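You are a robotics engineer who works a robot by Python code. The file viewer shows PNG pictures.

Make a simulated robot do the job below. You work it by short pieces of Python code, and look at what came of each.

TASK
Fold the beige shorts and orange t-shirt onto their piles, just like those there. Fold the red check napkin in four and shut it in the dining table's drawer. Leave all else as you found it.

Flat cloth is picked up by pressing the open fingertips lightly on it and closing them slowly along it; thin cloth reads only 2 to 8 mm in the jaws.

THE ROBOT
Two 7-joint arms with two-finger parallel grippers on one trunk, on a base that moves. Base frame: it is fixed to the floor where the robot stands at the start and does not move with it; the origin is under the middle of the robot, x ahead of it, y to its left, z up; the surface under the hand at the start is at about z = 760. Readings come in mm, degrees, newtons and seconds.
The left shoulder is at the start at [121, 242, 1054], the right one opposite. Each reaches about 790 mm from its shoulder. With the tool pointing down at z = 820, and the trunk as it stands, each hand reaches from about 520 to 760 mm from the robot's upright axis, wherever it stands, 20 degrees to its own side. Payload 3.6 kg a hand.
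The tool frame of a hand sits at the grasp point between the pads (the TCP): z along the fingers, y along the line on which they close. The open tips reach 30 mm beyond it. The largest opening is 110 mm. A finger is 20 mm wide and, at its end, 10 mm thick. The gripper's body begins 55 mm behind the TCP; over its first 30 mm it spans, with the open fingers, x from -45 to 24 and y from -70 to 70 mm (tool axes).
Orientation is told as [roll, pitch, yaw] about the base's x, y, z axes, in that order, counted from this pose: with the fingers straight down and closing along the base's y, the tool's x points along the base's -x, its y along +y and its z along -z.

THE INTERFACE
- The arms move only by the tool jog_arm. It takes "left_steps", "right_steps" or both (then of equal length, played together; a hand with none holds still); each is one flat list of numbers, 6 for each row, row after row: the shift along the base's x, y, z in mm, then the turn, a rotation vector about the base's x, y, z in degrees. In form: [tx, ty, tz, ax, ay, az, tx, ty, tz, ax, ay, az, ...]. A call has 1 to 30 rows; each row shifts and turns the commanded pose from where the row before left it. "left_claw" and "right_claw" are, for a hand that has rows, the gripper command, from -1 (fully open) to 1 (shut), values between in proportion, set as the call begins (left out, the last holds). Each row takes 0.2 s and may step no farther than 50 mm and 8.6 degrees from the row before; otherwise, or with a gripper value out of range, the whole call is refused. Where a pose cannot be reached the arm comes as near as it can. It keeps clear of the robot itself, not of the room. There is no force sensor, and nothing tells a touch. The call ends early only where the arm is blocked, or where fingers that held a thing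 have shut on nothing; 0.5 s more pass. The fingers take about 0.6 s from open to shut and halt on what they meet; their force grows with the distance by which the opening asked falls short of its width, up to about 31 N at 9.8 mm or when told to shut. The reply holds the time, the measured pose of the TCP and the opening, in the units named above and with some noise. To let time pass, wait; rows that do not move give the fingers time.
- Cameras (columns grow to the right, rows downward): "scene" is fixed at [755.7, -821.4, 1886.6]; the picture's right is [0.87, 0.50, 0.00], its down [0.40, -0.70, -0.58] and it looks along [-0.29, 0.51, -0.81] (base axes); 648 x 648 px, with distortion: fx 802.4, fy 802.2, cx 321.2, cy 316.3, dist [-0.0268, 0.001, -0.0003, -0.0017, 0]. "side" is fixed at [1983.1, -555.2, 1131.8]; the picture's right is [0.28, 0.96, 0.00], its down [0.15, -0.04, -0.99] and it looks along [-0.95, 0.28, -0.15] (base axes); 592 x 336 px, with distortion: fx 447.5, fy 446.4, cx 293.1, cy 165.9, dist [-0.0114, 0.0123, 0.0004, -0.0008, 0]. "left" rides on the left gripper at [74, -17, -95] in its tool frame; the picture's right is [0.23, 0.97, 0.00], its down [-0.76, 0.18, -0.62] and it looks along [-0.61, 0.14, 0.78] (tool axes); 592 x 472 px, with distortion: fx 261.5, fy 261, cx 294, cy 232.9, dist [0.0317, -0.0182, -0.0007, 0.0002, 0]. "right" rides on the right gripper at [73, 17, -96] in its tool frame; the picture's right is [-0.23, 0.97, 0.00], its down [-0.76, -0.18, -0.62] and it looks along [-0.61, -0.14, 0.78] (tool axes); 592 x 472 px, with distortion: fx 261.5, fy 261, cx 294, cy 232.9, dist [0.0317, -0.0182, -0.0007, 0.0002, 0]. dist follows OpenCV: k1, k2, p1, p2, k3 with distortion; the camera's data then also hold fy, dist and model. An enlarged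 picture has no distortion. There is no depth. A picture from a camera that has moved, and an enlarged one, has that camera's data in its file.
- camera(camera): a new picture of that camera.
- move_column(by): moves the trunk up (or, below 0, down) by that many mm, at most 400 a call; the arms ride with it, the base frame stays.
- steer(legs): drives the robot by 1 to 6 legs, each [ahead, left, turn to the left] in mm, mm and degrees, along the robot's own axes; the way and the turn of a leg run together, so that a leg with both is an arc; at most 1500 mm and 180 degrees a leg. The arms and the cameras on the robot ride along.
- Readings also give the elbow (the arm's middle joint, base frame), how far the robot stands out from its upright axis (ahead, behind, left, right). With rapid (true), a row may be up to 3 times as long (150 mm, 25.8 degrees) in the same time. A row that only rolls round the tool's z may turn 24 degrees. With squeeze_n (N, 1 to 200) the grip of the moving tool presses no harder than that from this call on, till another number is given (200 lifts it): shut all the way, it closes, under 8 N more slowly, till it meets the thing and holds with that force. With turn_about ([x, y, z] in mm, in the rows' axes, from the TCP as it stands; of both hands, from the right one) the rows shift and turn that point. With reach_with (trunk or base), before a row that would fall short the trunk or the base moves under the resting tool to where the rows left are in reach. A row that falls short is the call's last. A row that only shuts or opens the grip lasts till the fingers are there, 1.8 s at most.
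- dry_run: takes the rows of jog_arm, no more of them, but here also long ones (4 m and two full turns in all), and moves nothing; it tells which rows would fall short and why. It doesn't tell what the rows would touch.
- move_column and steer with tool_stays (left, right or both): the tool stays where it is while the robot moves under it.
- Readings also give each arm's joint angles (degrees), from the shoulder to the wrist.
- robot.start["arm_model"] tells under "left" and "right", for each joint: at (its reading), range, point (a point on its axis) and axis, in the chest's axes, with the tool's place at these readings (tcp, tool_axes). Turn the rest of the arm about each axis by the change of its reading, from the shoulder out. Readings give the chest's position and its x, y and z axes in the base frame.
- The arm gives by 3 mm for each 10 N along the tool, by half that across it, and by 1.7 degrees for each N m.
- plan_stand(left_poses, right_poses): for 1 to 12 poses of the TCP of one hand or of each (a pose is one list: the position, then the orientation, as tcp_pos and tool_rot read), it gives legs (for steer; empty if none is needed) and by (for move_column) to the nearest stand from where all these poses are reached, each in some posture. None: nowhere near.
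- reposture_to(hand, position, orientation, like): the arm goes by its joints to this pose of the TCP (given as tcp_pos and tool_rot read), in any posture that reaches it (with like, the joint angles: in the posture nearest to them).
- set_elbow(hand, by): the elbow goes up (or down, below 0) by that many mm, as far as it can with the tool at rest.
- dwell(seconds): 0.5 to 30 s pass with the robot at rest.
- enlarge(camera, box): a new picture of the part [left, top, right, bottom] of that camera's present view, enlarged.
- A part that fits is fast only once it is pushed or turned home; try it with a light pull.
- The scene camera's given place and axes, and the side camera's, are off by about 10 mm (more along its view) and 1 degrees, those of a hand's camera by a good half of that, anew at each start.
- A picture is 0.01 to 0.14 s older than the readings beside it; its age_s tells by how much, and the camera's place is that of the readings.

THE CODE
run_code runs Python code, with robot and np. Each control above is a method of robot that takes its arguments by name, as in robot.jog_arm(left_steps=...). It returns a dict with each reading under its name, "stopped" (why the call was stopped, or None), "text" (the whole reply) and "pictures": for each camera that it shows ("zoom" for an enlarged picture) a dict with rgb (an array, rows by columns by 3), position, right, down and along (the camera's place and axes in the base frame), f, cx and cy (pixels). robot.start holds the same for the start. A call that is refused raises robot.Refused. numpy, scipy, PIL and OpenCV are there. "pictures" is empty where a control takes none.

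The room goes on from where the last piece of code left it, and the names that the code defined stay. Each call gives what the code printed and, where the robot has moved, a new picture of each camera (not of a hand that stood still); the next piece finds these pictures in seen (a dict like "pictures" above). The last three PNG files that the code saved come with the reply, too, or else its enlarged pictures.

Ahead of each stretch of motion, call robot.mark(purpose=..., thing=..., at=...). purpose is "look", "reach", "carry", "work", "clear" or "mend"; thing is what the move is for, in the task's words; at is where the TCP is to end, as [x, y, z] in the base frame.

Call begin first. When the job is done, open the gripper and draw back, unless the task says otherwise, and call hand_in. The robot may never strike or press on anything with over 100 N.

Request:
begin()

```text
The code runs in /workdir/runs/start0.
time_s: 0.0
left_tcp_pos: [458.5, 281.5, 931.7]
left_tool_rot: [0.0, -0.2, -0.4]
left_finger_gap: 110.0
left_joint angles: [103.9, 63.0, -73.4, 121.5, 142.5, -128.7, 104.7]
left_elbow: [287.9, 506.9, 1054.8]
right_tcp_pos: [434.2, -140.3, 1021.9]
right_tool_rot: [-0.3, 0.1, 0.1]
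right_finger_gap: 110.0
right_joint angles: [137.8, 38.7, -95.2, 116.8, -98.8, 112.9, -139.7]
right_elbow: [346.2, -414.1, 1188.1]
trunk travel left (down, up): [-173.0, 590.0]
robot x, y, heading: [0.8, -3.1, -0.2]
stands out: [510.0, 270.0, 580.0, 480.0]
chest position: [102.7, 0.2, 1059.7]
chest axes: [[0.9587, 0.0, -0.2843], [0.0, 1.0, -0.0001], [0.2843, 0.0001, 0.9587]]
at 0 s; pictures: scene, right, left, side
```

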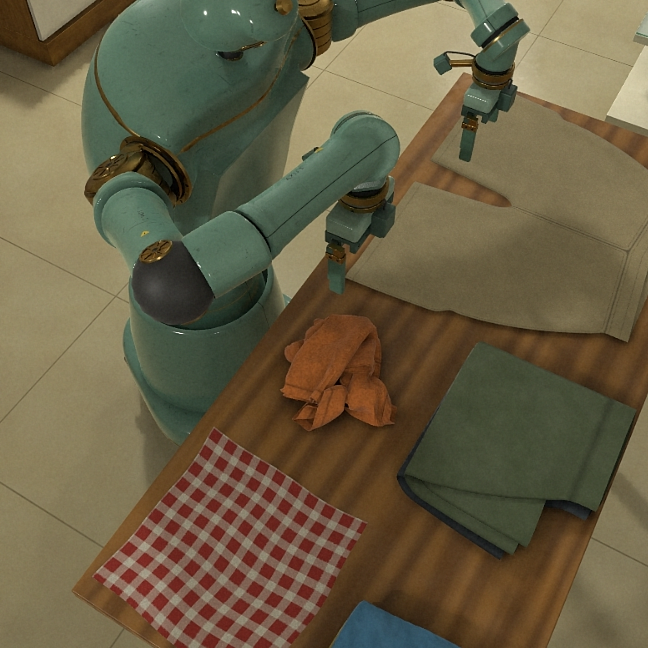

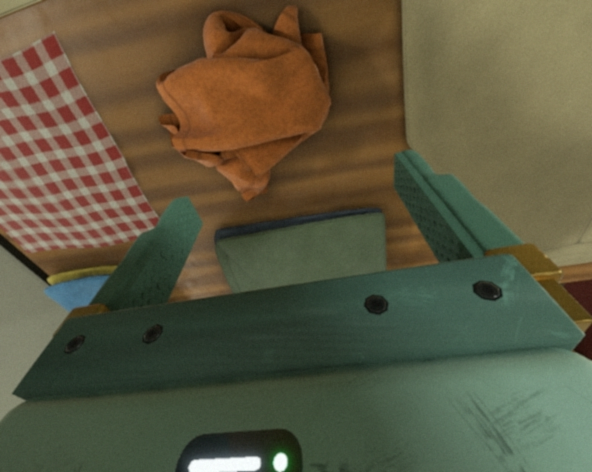

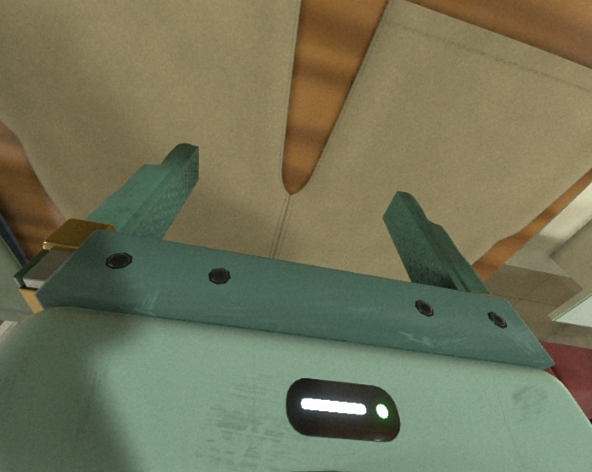

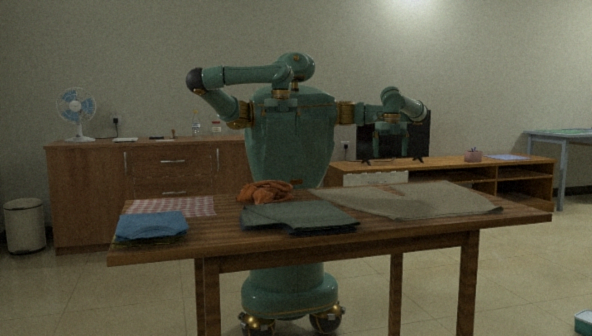

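```python
import os, json
print(robot.start.keys())
for k,v in robot.start.items():
    if k not in ('pictures','text'): print(k, v)
print({k:{kk:vv for kk,vv in v.items() if kk!='rgb'} for k,v in robot.start['pictures'].items()})
r1=robot.enlarge(camera='scene', box=[380,320,648,588])
r2=robot.enlarge(camera='side', box=[95,180,235,270])
r3=robot.enlarge(camera='side', box=[225,165,385,265])
print(os.listdir('.'))
```

```text
dict_keys(['stopped', 'text', 'time_s', 'left_tcp_pos', 'left_tool_rot', 'left_finger_gap', 'left_joint angles', 'left_elbow', 'right_tcp_pos', 'right_tool_rot', 'right_finger_gap', 'right_joint angles', 'right_elbow', 'trunk travel left (down, up)', 'robot x, y, heading', 'stands out', 'chest position', 'chest axes', 'pictures', 'arm_model'])
stopped None
time_s 0.0
left_tcp_pos [458.5, 281.5, 931.7]
left_tool_rot [0.0, -0.2, -0.4]
left_finger_gap 110.0
left_joint angles [103.9, 63.0, -73.4, 121.5, 142.5, -128.7, 104.7]
left_elbow [287.9, 506.9, 1054.8]
right_tcp_pos [434.2, -140.3, 1021.9]
right_tool_rot [-0.3, 0.1, 0.1]
right_finger_gap 110.0
right_joint angles [137.8, 38.7, -95.2, 116.8, -98.8, 112.9, -139.7]
right_elbow [346.2, -414.1, 1188.1]
trunk travel left (down, up) [-173.0, 590.0]
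robot x, y, heading [0.8, -3.1, -0.2]
stands out [510.0, 270.0, 580.0, 480.0]
chest position [102.7, 0.2, 1059.7]
chest axes [[0.9587, 0.0, -0.2843], [0.0, 1.0, -0.0001], [0.2843, 0.0001, 0.9587]]
arm_model {'left': {'at': [103.89, 63.0, -73.39, 121.49, 142.51, -128.68, 104.74], 'range': [[-66.0, 170.0], [-23.0, 147.0], [-147.0, 147.0], [2.0, 144.0], [-164.0, 164.0], [-164.0, 164.0], [-172.0, 172.0]], 'point': [[19.3, 173.6, 0.1], [19.3, 241.6, 0.1], [60.5, 325.0, 10.4], [178.9, 506.9, 48.3], [239.9, 445.4, 91.1], [321.7, 281.6, 160.6], [337.6, 281.5, 107.9]], 'axis': [[0.0, -1.0, -0.0001], [-0.2407, -0.0001, 0.9706], [-0.4407, -0.891, -0.1094], [0.4779, -0.1297, -0.8688], [-0.4178, 0.8365, -0.3547], [-0.9446, 0.2269, 0.2374], [-0.2888, 0.0006, 0.9574]], 'slides': [False, False, False, False, False, False, False], 'tcp': [376.6, 281.4, -21.3], 'tool_axes': [[-0.9574, 0.0075, -0.2888], [0.0073, 1.0, 0.0016], [0.2888, -0.0006, -0.9574]]}, 'right': {'at': [137.78, 38.69, -95.2, 116.77, -98.81, 112.93, -139.71], 'range': [[-66.0, 170.0], [-23.0, 147.0], [-147.0, 147.0], [2.0, 144.0], [-164.0, 164.0], [-164.0, 164.0], [-172.0, 172.0]], 'point': [[19.3, -173.8, 0.1], [19.3, -241.8, 0.1], [68.3, -300.3, 54.2], [196.9, -414.2, 192.2], [235.1, -330.3, 221.5], [273.7, -139.3, 240.5], [289.3, -139.6, 187.8]], 'axis': [[0.0, -1.0, -0.0001], [0.741, 0.0001, -0.6715], [0.5241, -0.6252, 0.5783], [-0.6999, 0.0707, 0.7107], [0.1972, 0.9755, 0.0972], [-0.3959, 0.6567, -0.6419], [0.2835, -0.0048, -0.959]], 'slides': [False, False, False, False, False, False, False], 'tcp': [327.6, -140.2, 58.3], 'tool_axes': [[-0.959, -0.0025, -0.2835], [-0.001, 1.0, -0.0053], [0.2835, -0.0048, -0.959]]}}
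{'scene': {'position': array([ 755.7, -821.4, 1886.6]), 'right': array([0.8681, 0.4964, 0.    ]), 'down': array([ 0.4029, -0.7047, -0.584 ]), 'along': array([-0.2899,  0.5069, -0.8118]), 'f': 802.4, 'cx': 321.2, 'cy': 316.3, 'fy': 802.2, 'dist': array([-0.0268,  0.001 , -0.0003, -0.0017,  0.    ]), 'model': 'radial', 'age_s': 0.117}, 'right': {'position': array([ 360.9, -122.6, 1119. ]), 'right': array([ 0.2242,  0.9745, -0.0053]), 'down': array([ 0.7626, -0.172 ,  0.6236]), 'along': array([ 0.6068, -0.1438, -0.7817]), 'f': 261.5, 'cx': 294.0, 'cy': 232.9, 'fy': 261.0, 'dist': array([ 0.0317, -0.0182, -0.0007,  0.0002,  0.    ]), 'model': 'radial', 'age_s': 0.046}, 'left': {'position': array([ 383.6,  264.2, 1026.1]), 'right': array([-0.2203,  0.9754, -0.0023]), 'down': array([0.7598, 0.173 , 0.6267]), 'along': array([ 0.6117,  0.1363, -0.7793]), 'f': 261.5, 'cx': 294.0, 'cy': 232.9, 'fy': 261.0, 'dist': array([ 0.0317, -0.0182, -0.0007,  0.0002,  0.    ]), 'model': 'radial', 'age_s': 0.051}, 'side': {'position': array([1983.1, -555.2, 1131.8]), 'right': array([0.279 , 0.9603, 0.    ]), 'down': array([ 0.1467, -0.0426, -0.9883]), 'along': array([-0.949 ,  0.2757, -0.1528]), 'f': 447.5, 'cx': 293.1, 'cy': 165.9, 'fy': 446.4, 'dist': array([-0.0114,  0.0123,  0.0004, -0.0008,  0.    ]), 'model': 'radial', 'age_s': 0.12}}
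['now.json', '.link', '.new', '.mark', '.shown', 'printed.txt', 'pics']
at 0 s; pictures: 002_zoom.png, 003_zoom.png, 004_zoom.png
```

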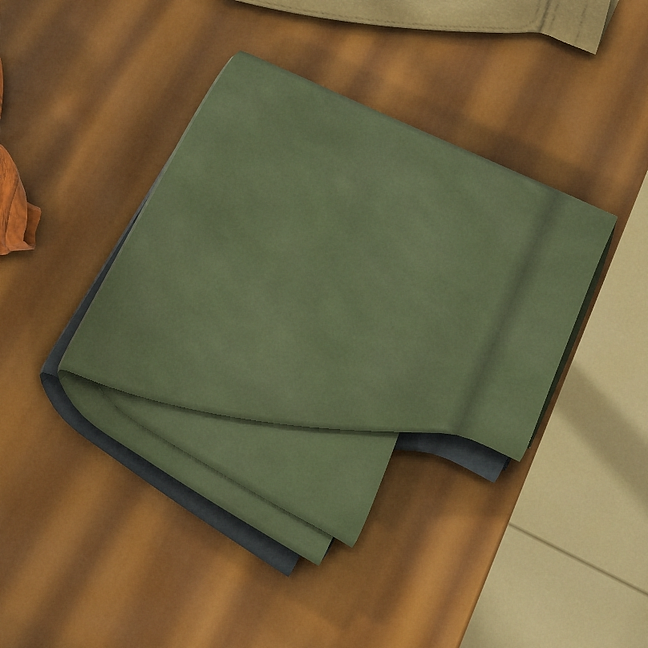

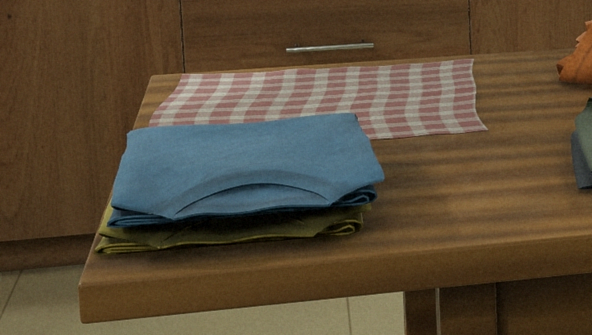

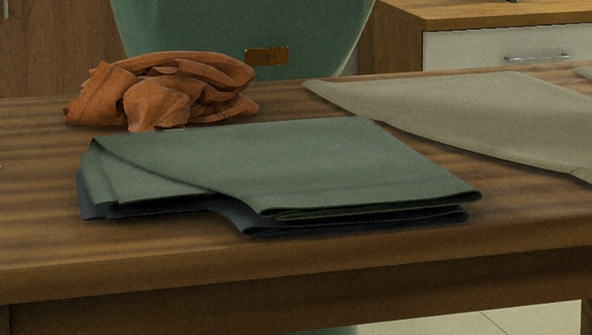

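```python
import cv2
from PIL import Image, ImageDraw
from scipy.spatial.transform import Rotation as Rot
def Kd(p):
    K=np.array([[p['f'],0,p['cx']],[0,p.get('fy',p['f']),p['cy']],[0,0,1.]])
    d=np.array(p['dist'],float) if p.get('dist') is not None else np.zeros(5)
    return K,d
def Rc(p): return np.array([p['right'],p['down'],p['along']],float)
def proj(p,P):
    P=np.atleast_2d(np.array(P,float)); c=(P-np.array(p['position']))@Rc(p).T
    K,d=Kd(p); x=c[:,0]/c[:,2]; y=c[:,1]/c[:,2]; r2=x*x+y*y
    f=1+d[0]*r2+d[1]*r2**2+d[4]*r2**3
    xd=x*f+2*d[2]*x*y+d[3]*(r2+2*x*x); yd=y*f+d[2]*(r2+2*y*y)+2*d[3]*x*y
    uv=np.stack([K[0,0]*xd+K[0,2],K[1,1]*yd+K[1,2]],1); uv[(c[:,2]<=0)|(r2>3.2)]=-1e4
    return uv
def ray(p,uv):
    K,d=Kd(p); n=cv2.undistortPoints(np.array(uv,float).reshape(-1,1,2),K,d).reshape(-1,2)
    return np.c_[n,np.ones(len(n))]@Rc(p)
def bp(p,uv,z=760):
    r=ray(p,uv); o=np.array(p['position']); t=(z-o[2])/r[:,2]
    return o+r*t[:,None]
def tri(*obs):
    A=np.zeros((3,3));b=np.zeros(3);L=[]
    for p,uv in obs:
        r=ray(p,[uv])[0]; r/=np.linalg.norm(r); M=np.eye(3)-np.outer(r,r); A+=M;b+=M@np.array(p['position']);L.append((M,np.array(p['position'])))
    X=np.linalg.solve(A,b); return X,[float(np.linalg.norm(M@(X-o))) for M,o in L]
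def ortho(p,xr=(250,1100),yr=(-950,750),z=760,s=0.6,name=None,grid=100,marks=None):
    # x up, y left
    H=int((xr[1]-xr[0])*s); W=int((yr[1]-yr[0])*s)
    X=xr[1]-(np.arange(H)+.5)/s; Y=yr[1]-(np.arange(W)+.5)/s
    YY,XX=np.meshgrid(Y,X); uv=proj(p,np.c_[XX.ravel(),YY.ravel(),np.full(XX.size,z)])
    im=cv2.remap(p['rgb'],uv[:,0].reshape(H,W).astype('f4'),uv[:,1].reshape(H,W).astype('f4'),cv2.INTER_CUBIC)
    if name:
        I=Image.fromarray(im); D=ImageDraw.Draw(I,'RGBA')
        if grid:
            for x in range(int(np.ceil(xr[0]/grid))*grid,xr[1]+1,grid):
                v=(xr[1]-x)*s; D.line([0,v,W,v],fill=(255,255,255,60)); D.text((2,v),str(x),fill=(255,255,0,255))
            for y in range(int(np.ceil(yr[0]/grid))*grid,yr[1]+1,grid):
                u=(yr[1]-y)*s; D.line([u,0,u,H],fill=(255,255,255,60)); D.text((u+1,2),str(y),fill=(0,255,255,255))
        for m in (marks or []):
            u=(yr[1]-m[1])*s; v=(xr[1]-m[0])*s; D.ellipse([u-3,v-3,u+3,v+3],outline=(255,0,255,255),width=2)
        I.save(name)
    return im
P0=robot.start['pictures']
ortho(P0['scene'],name='o1.png',xr=(200,1150),yr=(-1000,800),s=0.7)
ortho(P0['side'],name='o2.png',xr=(200,1150),yr=(-1000,800),s=0.7)
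ortho(P0['right'],name='o3.png',xr=(200,1150),yr=(-1000,800),s=0.7)
print(open('now.json').read()[:500]); print(os.listdir('pics'))
```

```text
{"scene": "pics/001_scene", "right": "pics/001_right", "left": "pics/001_left", "side": "pics/001_side"}
['001_scene.png', '001_right.png', '004_zoom.png', '000_scene.png', '003_zoom.json', '000_left.json', '001_right.json', '000_left.png', '002_zoom.json', '000_scene.json', '001_side.png', '001_side.json', '000_right.png', '001_left.png', '001_left.json', '004_zoom.json', '000_side.json', '003_zoom.png', '002_zoom.png', '001_scene.json', '000_right.json', '000_side.png']
at 0 s; pictures: o1.png, o2.png, o3.png
```

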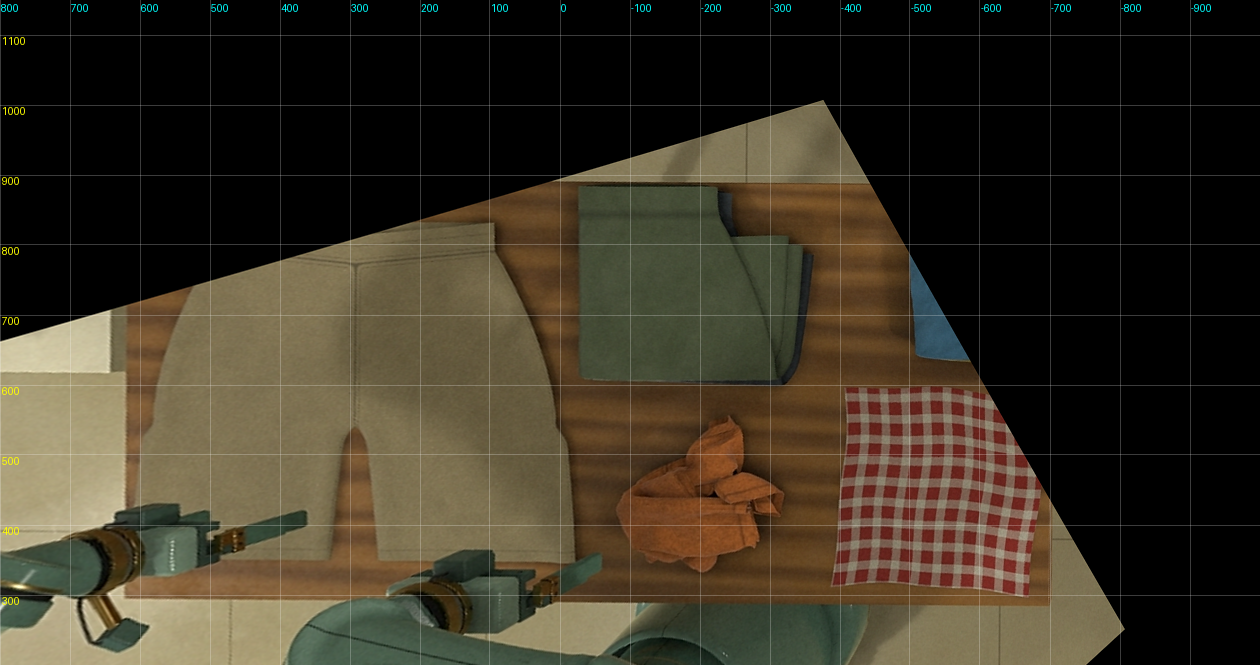

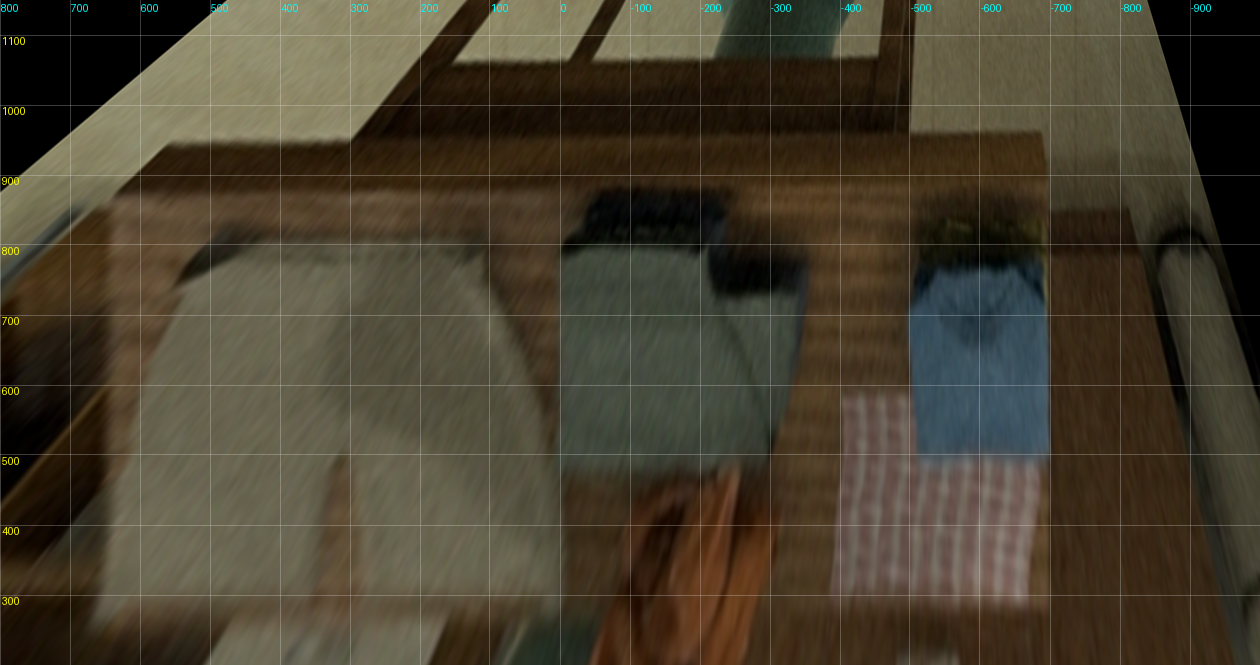

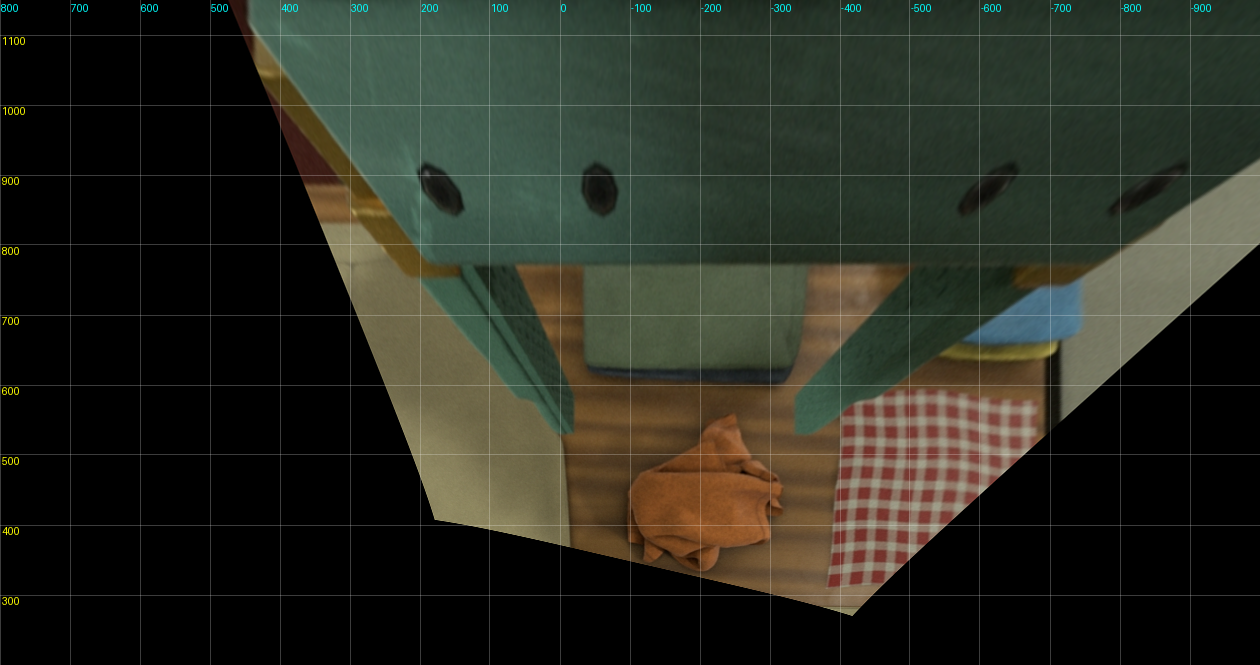

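```python
a=robot.enlarge(camera='side', box=[170,215,500,336])
b=robot.enlarge(camera='side', box=[440,100,592,230])
c=robot.enlarge(camera='side', box=[0,80,300,270])
```

```text
at 0 s; pictures: 005_zoom.png, 006_zoom.png, 007_zoom.png
```

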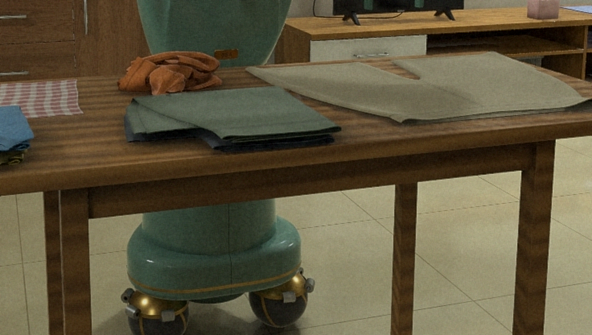

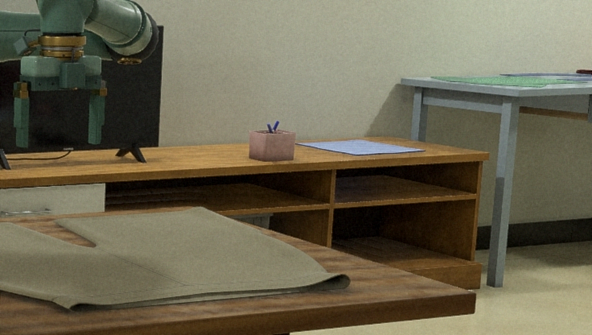

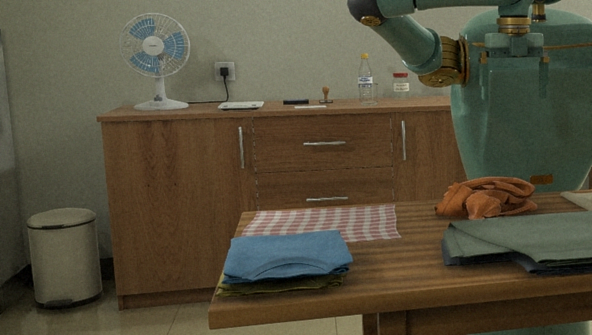

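```python
a=robot.enlarge(camera='side', box=[105,200,200,255])
b=robot.enlarge(camera='scene', box=[265,300,410,445])
c=robot.enlarge(camera='right', box=[0,230,160,340])
```

```text
at 0 s; pictures: 008_zoom.png, 009_zoom.png, 010_zoom.png
```

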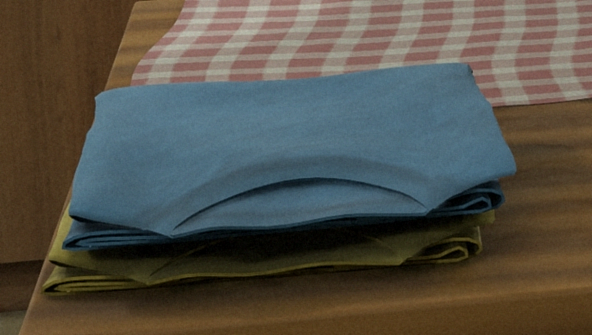

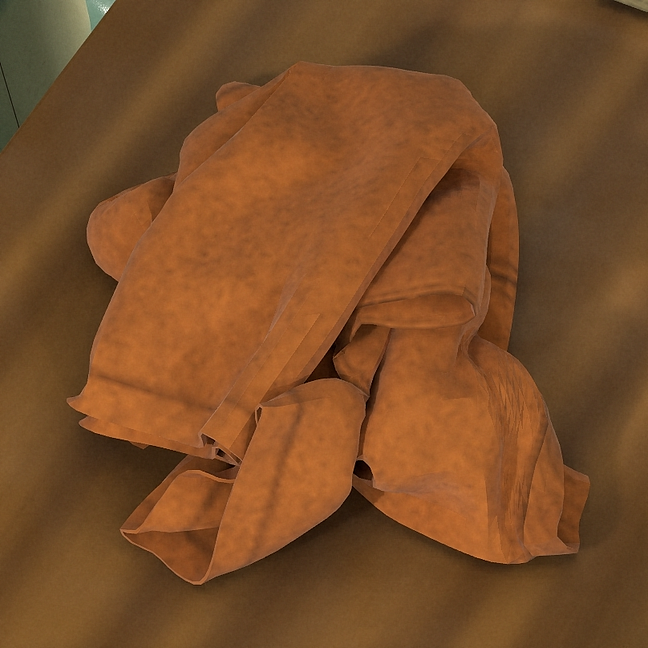

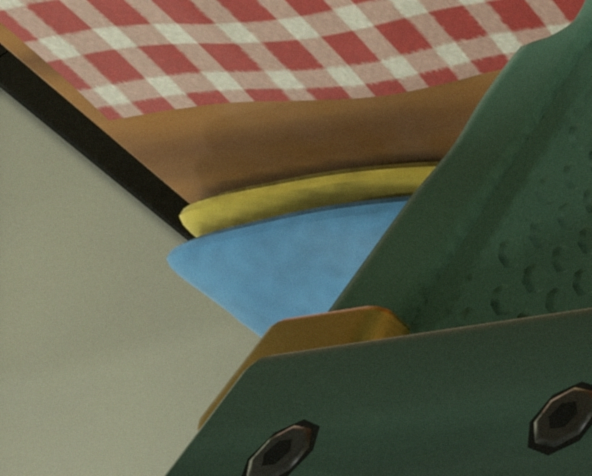

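```python
import time
print([m for m in dir(robot) if not m.startswith('_')])
d=robot.dry_run(left_steps=[350,200,-145,0,0,0]); print(d['text'])
d=robot.dry_run(left_steps=[-80,300,-145,0,0,0]); print(d['text'])
d=robot.dry_run(right_steps=[-50,720,-235,0,0,0]); print(d['text'])
print(d.keys())
d=robot.plan_stand(left_poses=[[815,480,790,0,0,0],[815,110,790,0,0,0]],right_poses=[[380,580,790,0,0,0],[380,0,790,0,0,0]]); print(d['text'])
```

```text
['Refused', 'start']
left hand would fall short: row 1 (row 1: the arm is stretched; short by 135.0 mm and 0.0 degrees; no clear posture reaches the last pose from here; it does with the base 200.0 mm ahead and 0.0 to the left; with reach_with the robot looks for a place from which the rows are in reach)
every row is in reach
right hand would fall short: row 1 (row 1: joint 2 at its end (1 is at the shoulder); short by 403.0 mm and 0.0 degrees; no clear posture reaches the last pose from here; it does with the base 0.0 mm ahead and 450.0 to the left; with reach_with the robot looks for a place from which the rows are in reach)
dict_keys(['stopped', 'text', 'right hand would fall short', 'pictures'])
legs: None
by: None
at 0 s; pictures: scene, side
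```

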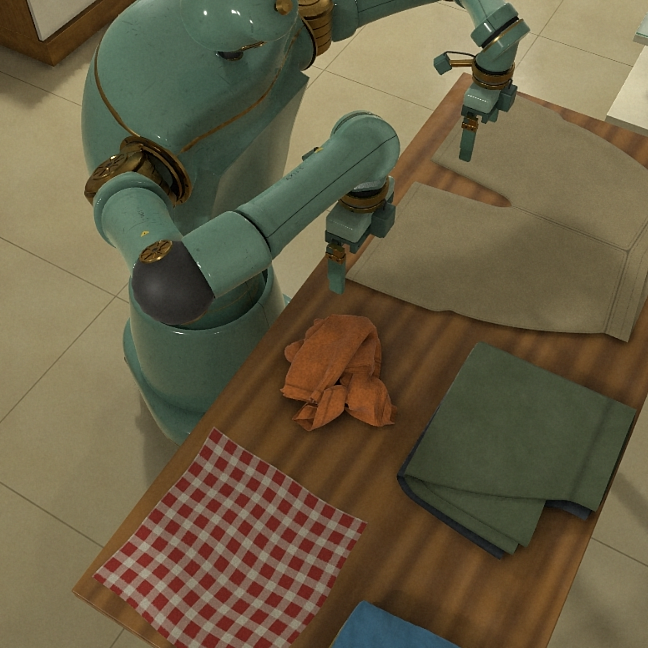

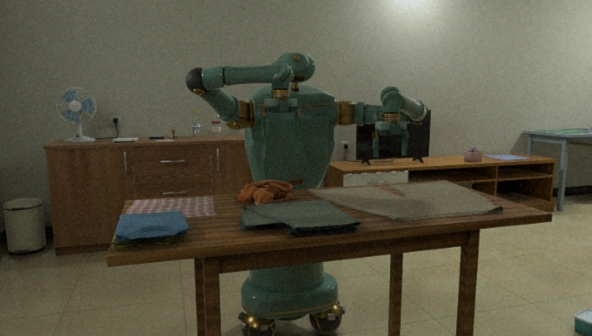

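```python
from scipy.optimize import least_squares
AM=robot.start['arm_model']
R0=np.array([[-1,0,0],[0,1,0],[0,0,-1.]]).T  # columns tool axes
def rpy2R(rpy): return Rot.from_euler('xyz',rpy,degrees=True).as_matrix()@R0
def R2rpy(R): return Rot.from_matrix(R@R0.T).as_euler('xyz',degrees=True)
def rod(a,t):
    K=np.array([[0,-a[2],a[1]],[a[2],0,-a[0]],[-a[1],a[0],0]]); return np.eye(3)+np.sin(t)*K+(1-np.cos(t))*K@K
_M={h:dict(at=np.array(AM[h]['at']),pt=np.array(AM[h]['point']),ax=np.array(AM[h]['axis'])/np.linalg.norm(AM[h]['axis'],axis=1)[:,None],tcp=np.array(AM[h]['tcp']),R=Rot.from_matrix(np.array(AM[h]['tool_axes']).T).as_matrix(),rng=np.array(AM[h]['range'])) for h in AM}
def fk(h,q,chest,jac=False):
    m=_M[h]; R=np.array(chest[1]).T.copy(); t=np.array(chest[0],float); pts=[];axs=[]
    for i in range(7):
        pts.append(R@m['pt'][i]+t); axs.append(R@m['ax'][i])
        Ri=rod(m['ax'][i],np.radians(q[i]-m['at'][i])); t=t+R@(m['pt'][i]-Ri@m['pt'][i]); R=R@Ri
    p=R@m['tcp']+t; Rt=R@m['R']
    if jac:
        J=np.array([np.r_[np.cross(a,p-o),a*200] for a,o in zip(axs,pts)]).T*np.pi/180
        return p,Rt,np.array(pts),J
    return p,Rt,np.array(pts)
def ik(h,p,R,chest,q0,it=60):
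    q=np.array(q0,float); rng=_M[h]['rng']
    for k in range(it):
        pp,RR,pts,J=fk(h,q,chest,True)
        e=np.r_[np.array(p)-pp,Rot.from_matrix(R@RR.T).as_rotvec()*200]
        if np.linalg.norm(e)<0.5: break
        n=np.linalg.norm(e); ee=e*min(1,80/n)
        Jm=J.copy()
        for _ in range(3):
            dq=Jm.T@np.linalg.solve(Jm@Jm.T+0.05*np.eye(6),ee)
            bad=((q+dq<rng[:,0]+2)&(dq<0))|((q+dq>rng[:,1]-2)&(dq>0))
            if not bad.any(): break
            Jm[:,bad]=0
        q=np.clip(q+np.clip(dq,-15,15),rng[:,0]+2,rng[:,1]-2)
    return q,np.linalg.norm(e)
S=robot.start
ch0=(S['chest position'],S['chest axes'])
for h in ('left','right'):
    p,R,pts=fk(h,S[h+'_joint angles'],ch0); print(h,p,R2rpy(R)); print(pts.round(0))
# reach map
for pitch in (0,-25,-45):
    print('pitch',pitch)
    for x in range(900,280,-50):
        row=''
        for y in range(700,-350,-50):
            q,e=ik('left',[x,y,790],rpy2R([0,pitch,0]),ch0,S['left_joint angles'])
            row+='#' if e<1 else '.'
        print(x,row)
```

```text
left [457.70069064 281.65422855 932.18940062] [-0.00856837 -0.28360927 -0.48520754]
[[ 121.  174. 1054.]
 [ 121.  242. 1054.]
 [ 164.  325. 1052.]
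 [ 288.  507. 1055.]
 [ 359.  446. 1079.]
 [ 457.  282. 1122.]
 [ 457.  282. 1067.]]
right [ 433.2718499  -139.97519943 1022.51685225] [-0.27040616  0.02129138  0.16627294]
[[ 121. -174. 1054.]
 [ 121. -242. 1054.]
 [ 184. -300. 1092.]
 [ 346. -414. 1188.]
 [ 391. -330. 1205.]
 [ 433. -139. 1213.]
 [ 433. -139. 1158.]]
pitch 0
900 .....................
850 .....................
800 .....................
750 .....................
700 .......######........
650 ....###########......
600 ..###############....
550 .################....
500 ##################...
450 ##################...
400 ##################...
350 ########...#######...
300 ######.......#####...
pitch -25
900 .....................
850 .....................
800 .....................
750 .....#########.......
700 ...#############.....
650 ..###############....
600 .#################...
550 ##################...
500 ##################...
450 ##################...
400 #######.....######...
350 ######.........###...
300 #####................
pitch -45
900 .....................
850 .....................
800 .....#########.......
750 ...#############.....
700 ..###############....
650 .#################...
600 ##################...
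550 ##################...
500 ##################...
450 ########....######...
400 ######.......#...#...
350 ######...............
300 #####................
at 0 s; pictures: none, as the robot has not moved
```

```python
def overlay(p,curves,name,scale=1):
    I=Image.fromarray(p['rgb']).resize((int(p['rgb'].shape[1]*scale),int(p['rgb'].shape[0]*scale)),Image.LANCZOS); D=ImageDraw.Draw(I)
    for c,col in curves:
        uv=(proj(p,c)+0.5)*scale
        uv=uv[uv[:,0]>-5000]
        if len(uv)==1: D.ellipse([uv[0,0]-3,uv[0,1]-3,uv[0,0]+3,uv[0,1]+3],outline=col,width=2)
        elif len(uv)>1: D.line([tuple(x) for x in uv],fill=col,width=1)
    I.save(name)
t=np.linspace(0,2*np.pi,60)
circ=lambda r,z,x=0:np.c_[x+r*np.cos(t),r*np.sin(t),np.full(60,z)]
a=robot.enlarge(camera='scene', box=[40,0,440,460])['pictures']['zoom']
print({k:v for k,v in a.items() if k!='rgb'}, a['rgb'].shape)
cur=[(circ(170,500),'red'),(circ(170,760),'yellow'),(circ(270,200),'cyan'),(np.array([[0,0,z] for z in range(0,1300,100)]),'white')]
overlay(a,cur,'o1.png',1.5)
b=robot.enlarge(camera='side', box=[150,40,450,336])['pictures']['zoom']
overlay(b,cur,'o2.png',2)
```

```text
{'position': array([ 755.7, -821.4, 1886.6]), 'right': array([0.8681, 0.4964, 0.    ]), 'down': array([ 0.4029, -0.7047, -0.584 ]), 'along': array([-0.2899,  0.5069, -0.8118]), 'f': 1124.5, 'cx': 438.0, 'cy': 445.8, 'age_s': 0.117} (648, 648, 3)
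at 0 s; pictures: o1.png, o2.png
```

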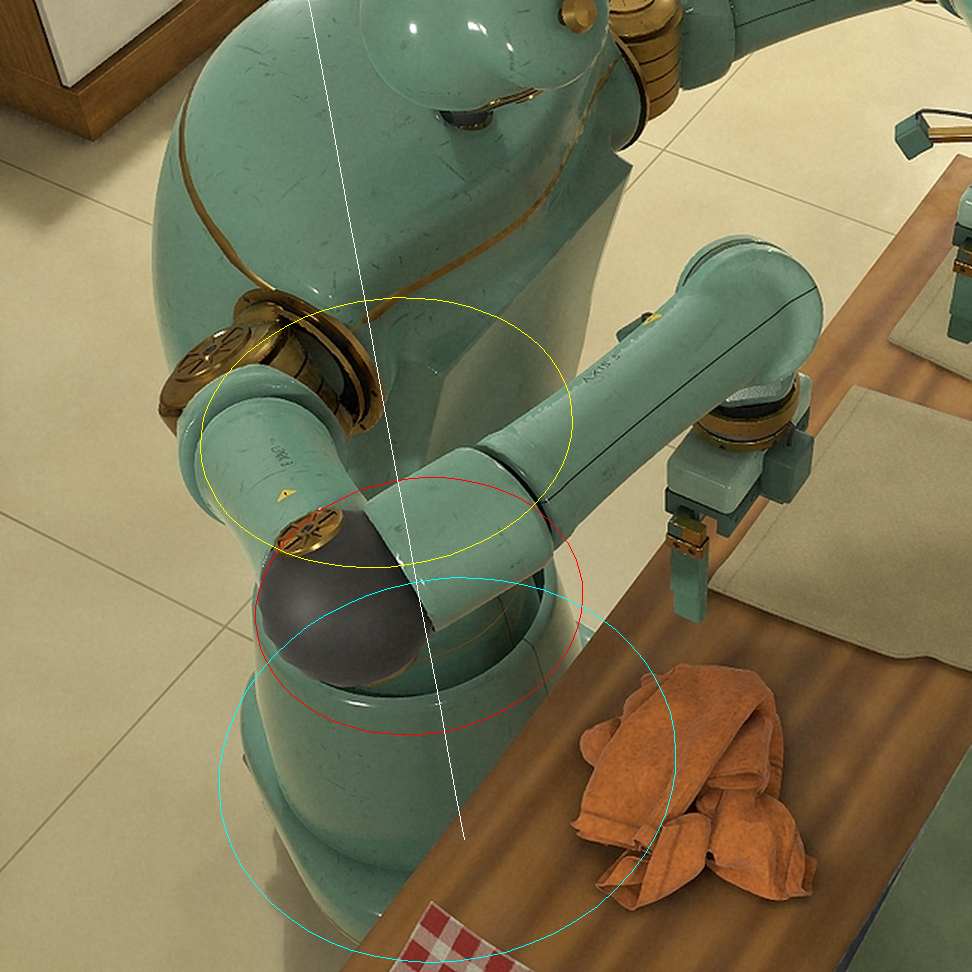

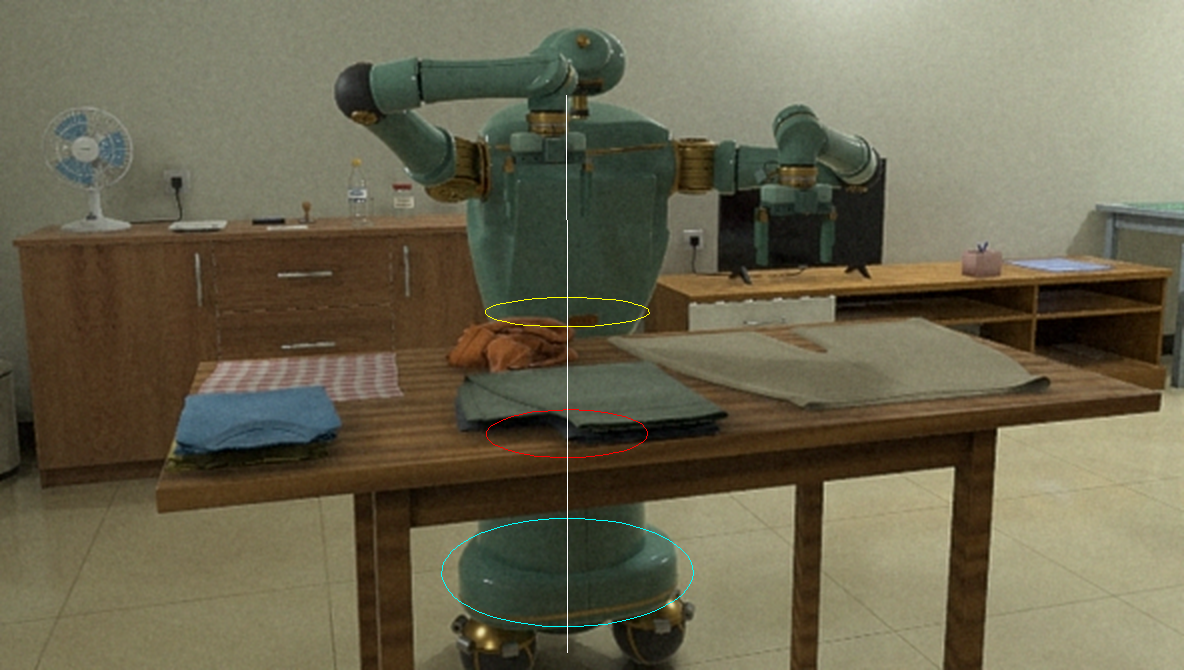

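```python
def hitx(p,uv,x):
    r=ray(p,uv); o=np.array(p['position']); return o+r*((x-o[0])/r[:,0])[:,None]
for x in (330,380,430):
    print('near legs',x,hitx(b,np.array([[356,600],[373,600],[793,600],[820,600]])/2,x).round(0).tolist())
for x in (750,800,850):
    print('far legs',x,hitx(b,np.array([[378,600],[411,600],[950,600],[992,600],[600,508]])/2,x).round(0).tolist())
sc=P0['scene']
z1=robot.enlarge(camera='scene', box=[330,80,648,398])['pictures']['zoom']
z2=robot.enlarge(camera='scene', box=[380,320,648,588])['pictures']['zoom']
ortho(z1,xr=(280,900),yr=(-60,660),s=1.4,name='o1.png',grid=50)
ortho(z2,xr=(560,920),yr=(-400,20),s=2.2,name='o2.png',grid=50,z=780)
ortho(P0['left'],xr=(280,900),yr=(-60,660),s=1.4,name='o3.png',grid=50)
```

```text
near legs 330 [[330.0, -465.0, 339.0], [330.0, -436.0, 335.0], [330.0, 366.0, 225.0], [330.0, 425.0, 217.0]]
near legs 380 [[380.0, -468.0, 363.0], [380.0, -440.0, 359.0], [380.0, 338.0, 252.0], [380.0, 395.0, 244.0]]
near legs 430 [[430.0, -470.0, 387.0], [430.0, -444.0, 383.0], [430.0, 310.0, 280.0], [430.0, 366.0, 272.0]]
far legs 750 [[750.0, -460.0, 537.0], [750.0, -419.0, 531.0], [750.0, 400.0, 418.0], [750.0, 477.0, 408.0], [750.0, -163.0, 627.0]]
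far legs 800 [[800.0, -464.0, 561.0], [800.0, -424.0, 555.0], [800.0, 361.0, 447.0], [800.0, 435.0, 437.0], [800.0, -179.0, 648.0]]
far legs 850 [[850.0, -468.0, 585.0], [850.0, -430.0, 580.0], [850.0, 323.0, 476.0], [850.0, 393.0, 467.0], [850.0, -195.0, 668.0]]
at 0 s; pictures: o1.png, o2.png, o3.png
```

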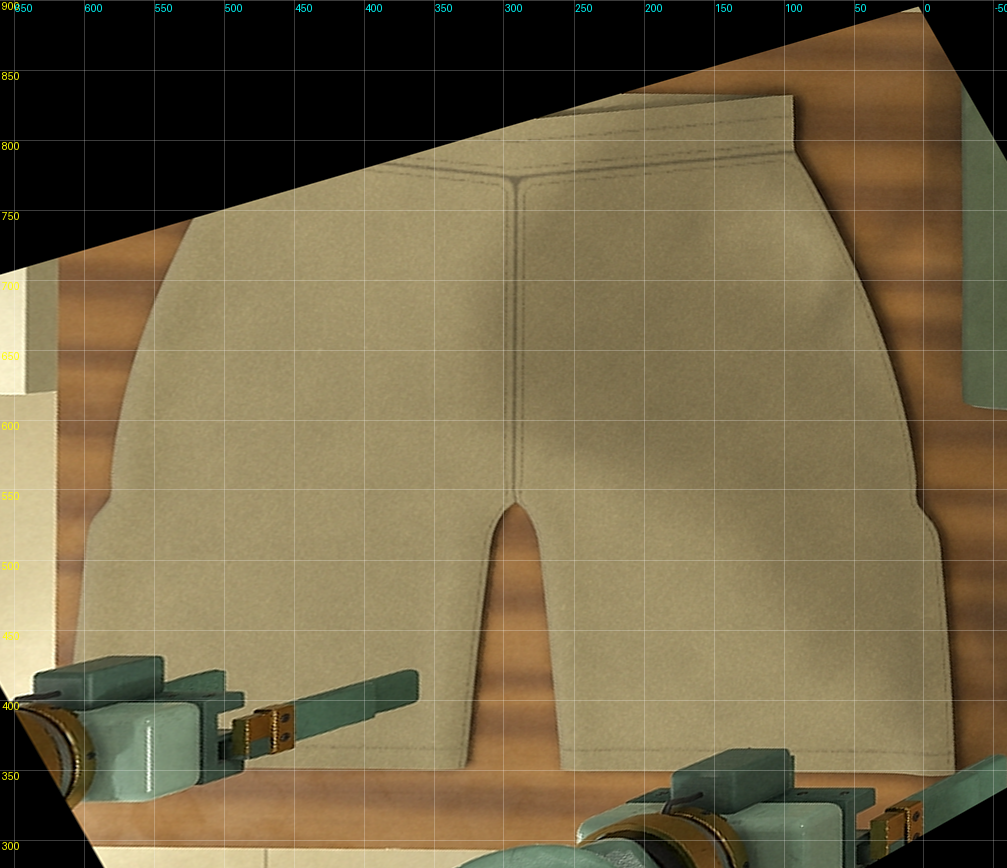

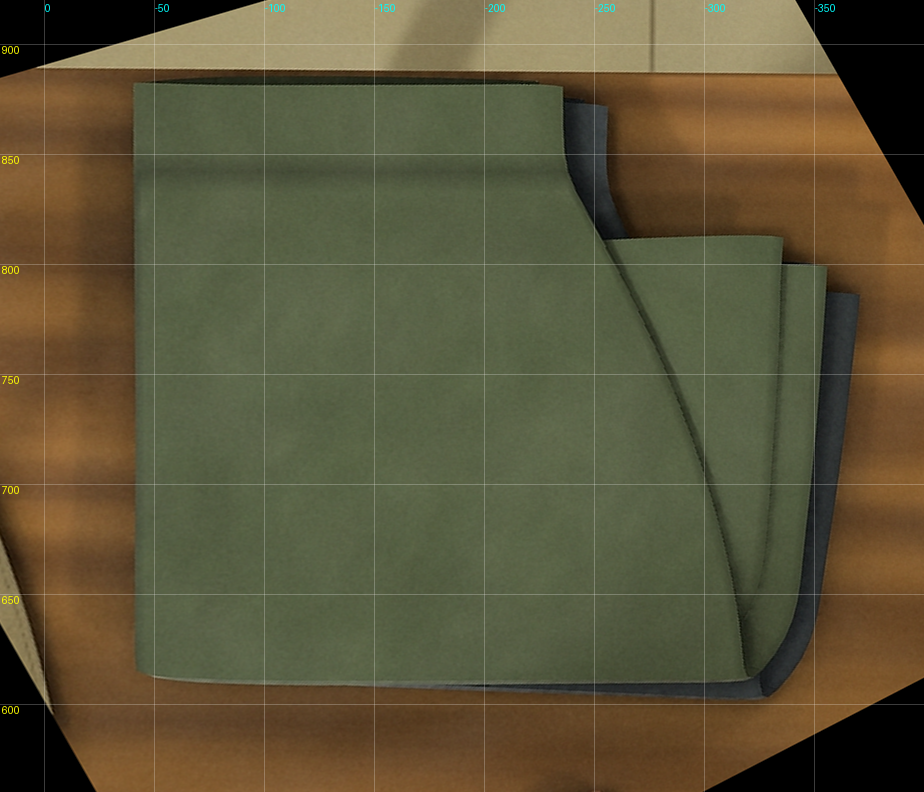

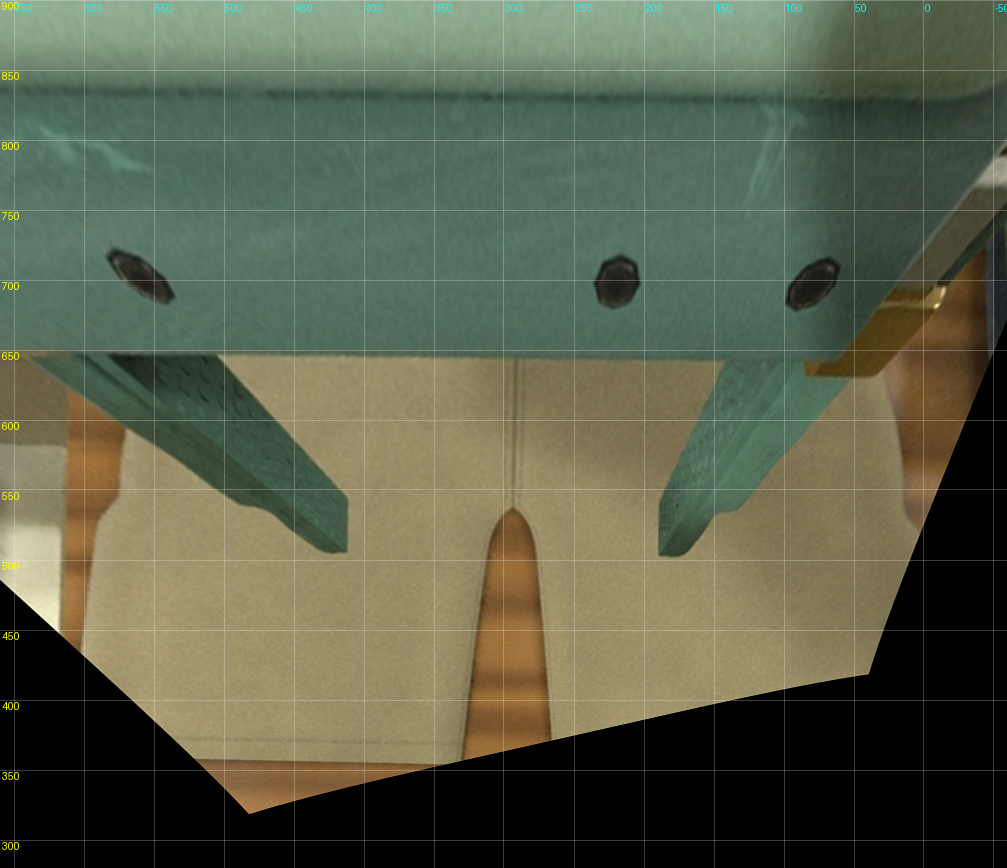

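```python
ST=dict(robot.start)
def upd(r):
    for k,v in r.items():
        if k not in('pictures','text','stopped'): ST[k]=v
    return r
def pose(h): return np.array(ST[h+'_tcp_pos'],float), rpy2R(ST[h+'_tool_rot'])
def chest(): return (ST['chest position'],ST['chest axes'])
def toR(o): return rpy2R(o) if np.ndim(o)==1 else np.array(o)
def dry(h,wps,pr=True):
    p,R=pose(h); rows=[]
    for w,o in wps:
        Rn=toR(o); rows+=list(np.array(w,float)-p)+list(Rot.from_matrix(Rn@R.T).as_rotvec(degrees=True)); p,R=np.array(w,float),Rn
    d=robot.dry_run(**{h+'_steps':[float(x) for x in rows]})
    if pr: print(h,wps[-1],'->',d['text'][:260])
    return d['text']
for x in (740,760,780):
    for pit in (-20,-30,-40):
        dry('left',[([x,60,785],[0,pit,0])])
for p in ([340,170,790],[320,170,790],[340,140,790],[360,200,790],[320,100,790]):
    for o in ([0,0,0],[20,0,0],[0,15,0]):
        dry('right',[([400,0,900],o),(p,o)])
```

```text
left ([740, 60, 785], [0, -20, 0]) -> every row is in reach
left ([740, 60, 785], [0, -30, 0]) -> every row is in reach
left ([740, 60, 785], [0, -40, 0]) -> every row is in reach
left ([760, 60, 785], [0, -20, 0]) -> left hand would fall short: row 1 (row 1: the arm is stretched; short by 6.0 mm and 0.0 degrees; the last pose is in reach with the trunk moved by -100.0 mm; with reach_with the robot looks for a place from which the rows are in reach)
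left ([760, 60, 785], [0, -30, 0]) -> every row is in reach
left ([760, 60, 785], [0, -40, 0]) -> every row is in reach
left ([780, 60, 785], [0, -20, 0]) -> left hand would fall short: row 1 (row 1: the arm is stretched; short by 30.0 mm and 1.0 degrees; the last pose is in reach with the trunk moved by -150.0 mm; with reach_with the robot looks for a place from which the rows are in reach)
left ([780, 60, 785], [0, -30, 0]) -> every row is in reach
left ([780, 60, 785], [0, -40, 0]) -> every row is in reach
right ([340, 170, 790], [0, 0, 0]) -> every row is in reach
right ([340, 170, 790], [20, 0, 0]) -> every row is in reach
right ([340, 170, 790], [0, 15, 0]) -> every row is in reach
right ([320, 170, 790], [0, 0, 0]) -> every row is in reach
right ([320, 170, 790], [20, 0, 0]) -> every row is in reach
right ([320, 170, 790], [0, 15, 0]) -> every row is in reach
right ([340, 140, 790], [0, 0, 0]) -> every row is in reach
right ([340, 140, 790], [20, 0, 0]) -> every row is in reach
right ([340, 140, 790], [0, 15, 0]) -> every row is in reach
right ([360, 200, 790], [0, 0, 0]) -> right hand would fall short: row 2 (row 2: joint 2 at its end (1 is at the shoulder); short by 5.0 mm and 0.0 degrees; no clear posture reaches the last pose from here; it does with the base 71.0 mm ahead and 71.0 to the left; it does with the tool turned by [
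right ([360, 200, 790], [20, 0, 0]) -> every row is in reach
right ([360, 200, 790], [0, 15, 0]) -> right hand would fall short: row 2 (row 2: the arm would meet the other arm; short by 17.0 mm and 0.0 degrees; the last pose is in reach with the trunk moved by -50.0 mm; with reach_with the robot looks for a place from which the rows are in reach)
right ([320, 100, 790], [0, 0, 0]) -> every row is in reach
right ([320, 100, 790], [20, 0, 0]) -> every row is in reach
right ([320, 100, 790], [0, 15, 0]) -> every row is in reach
at 0 s; pictures: scene, side
```

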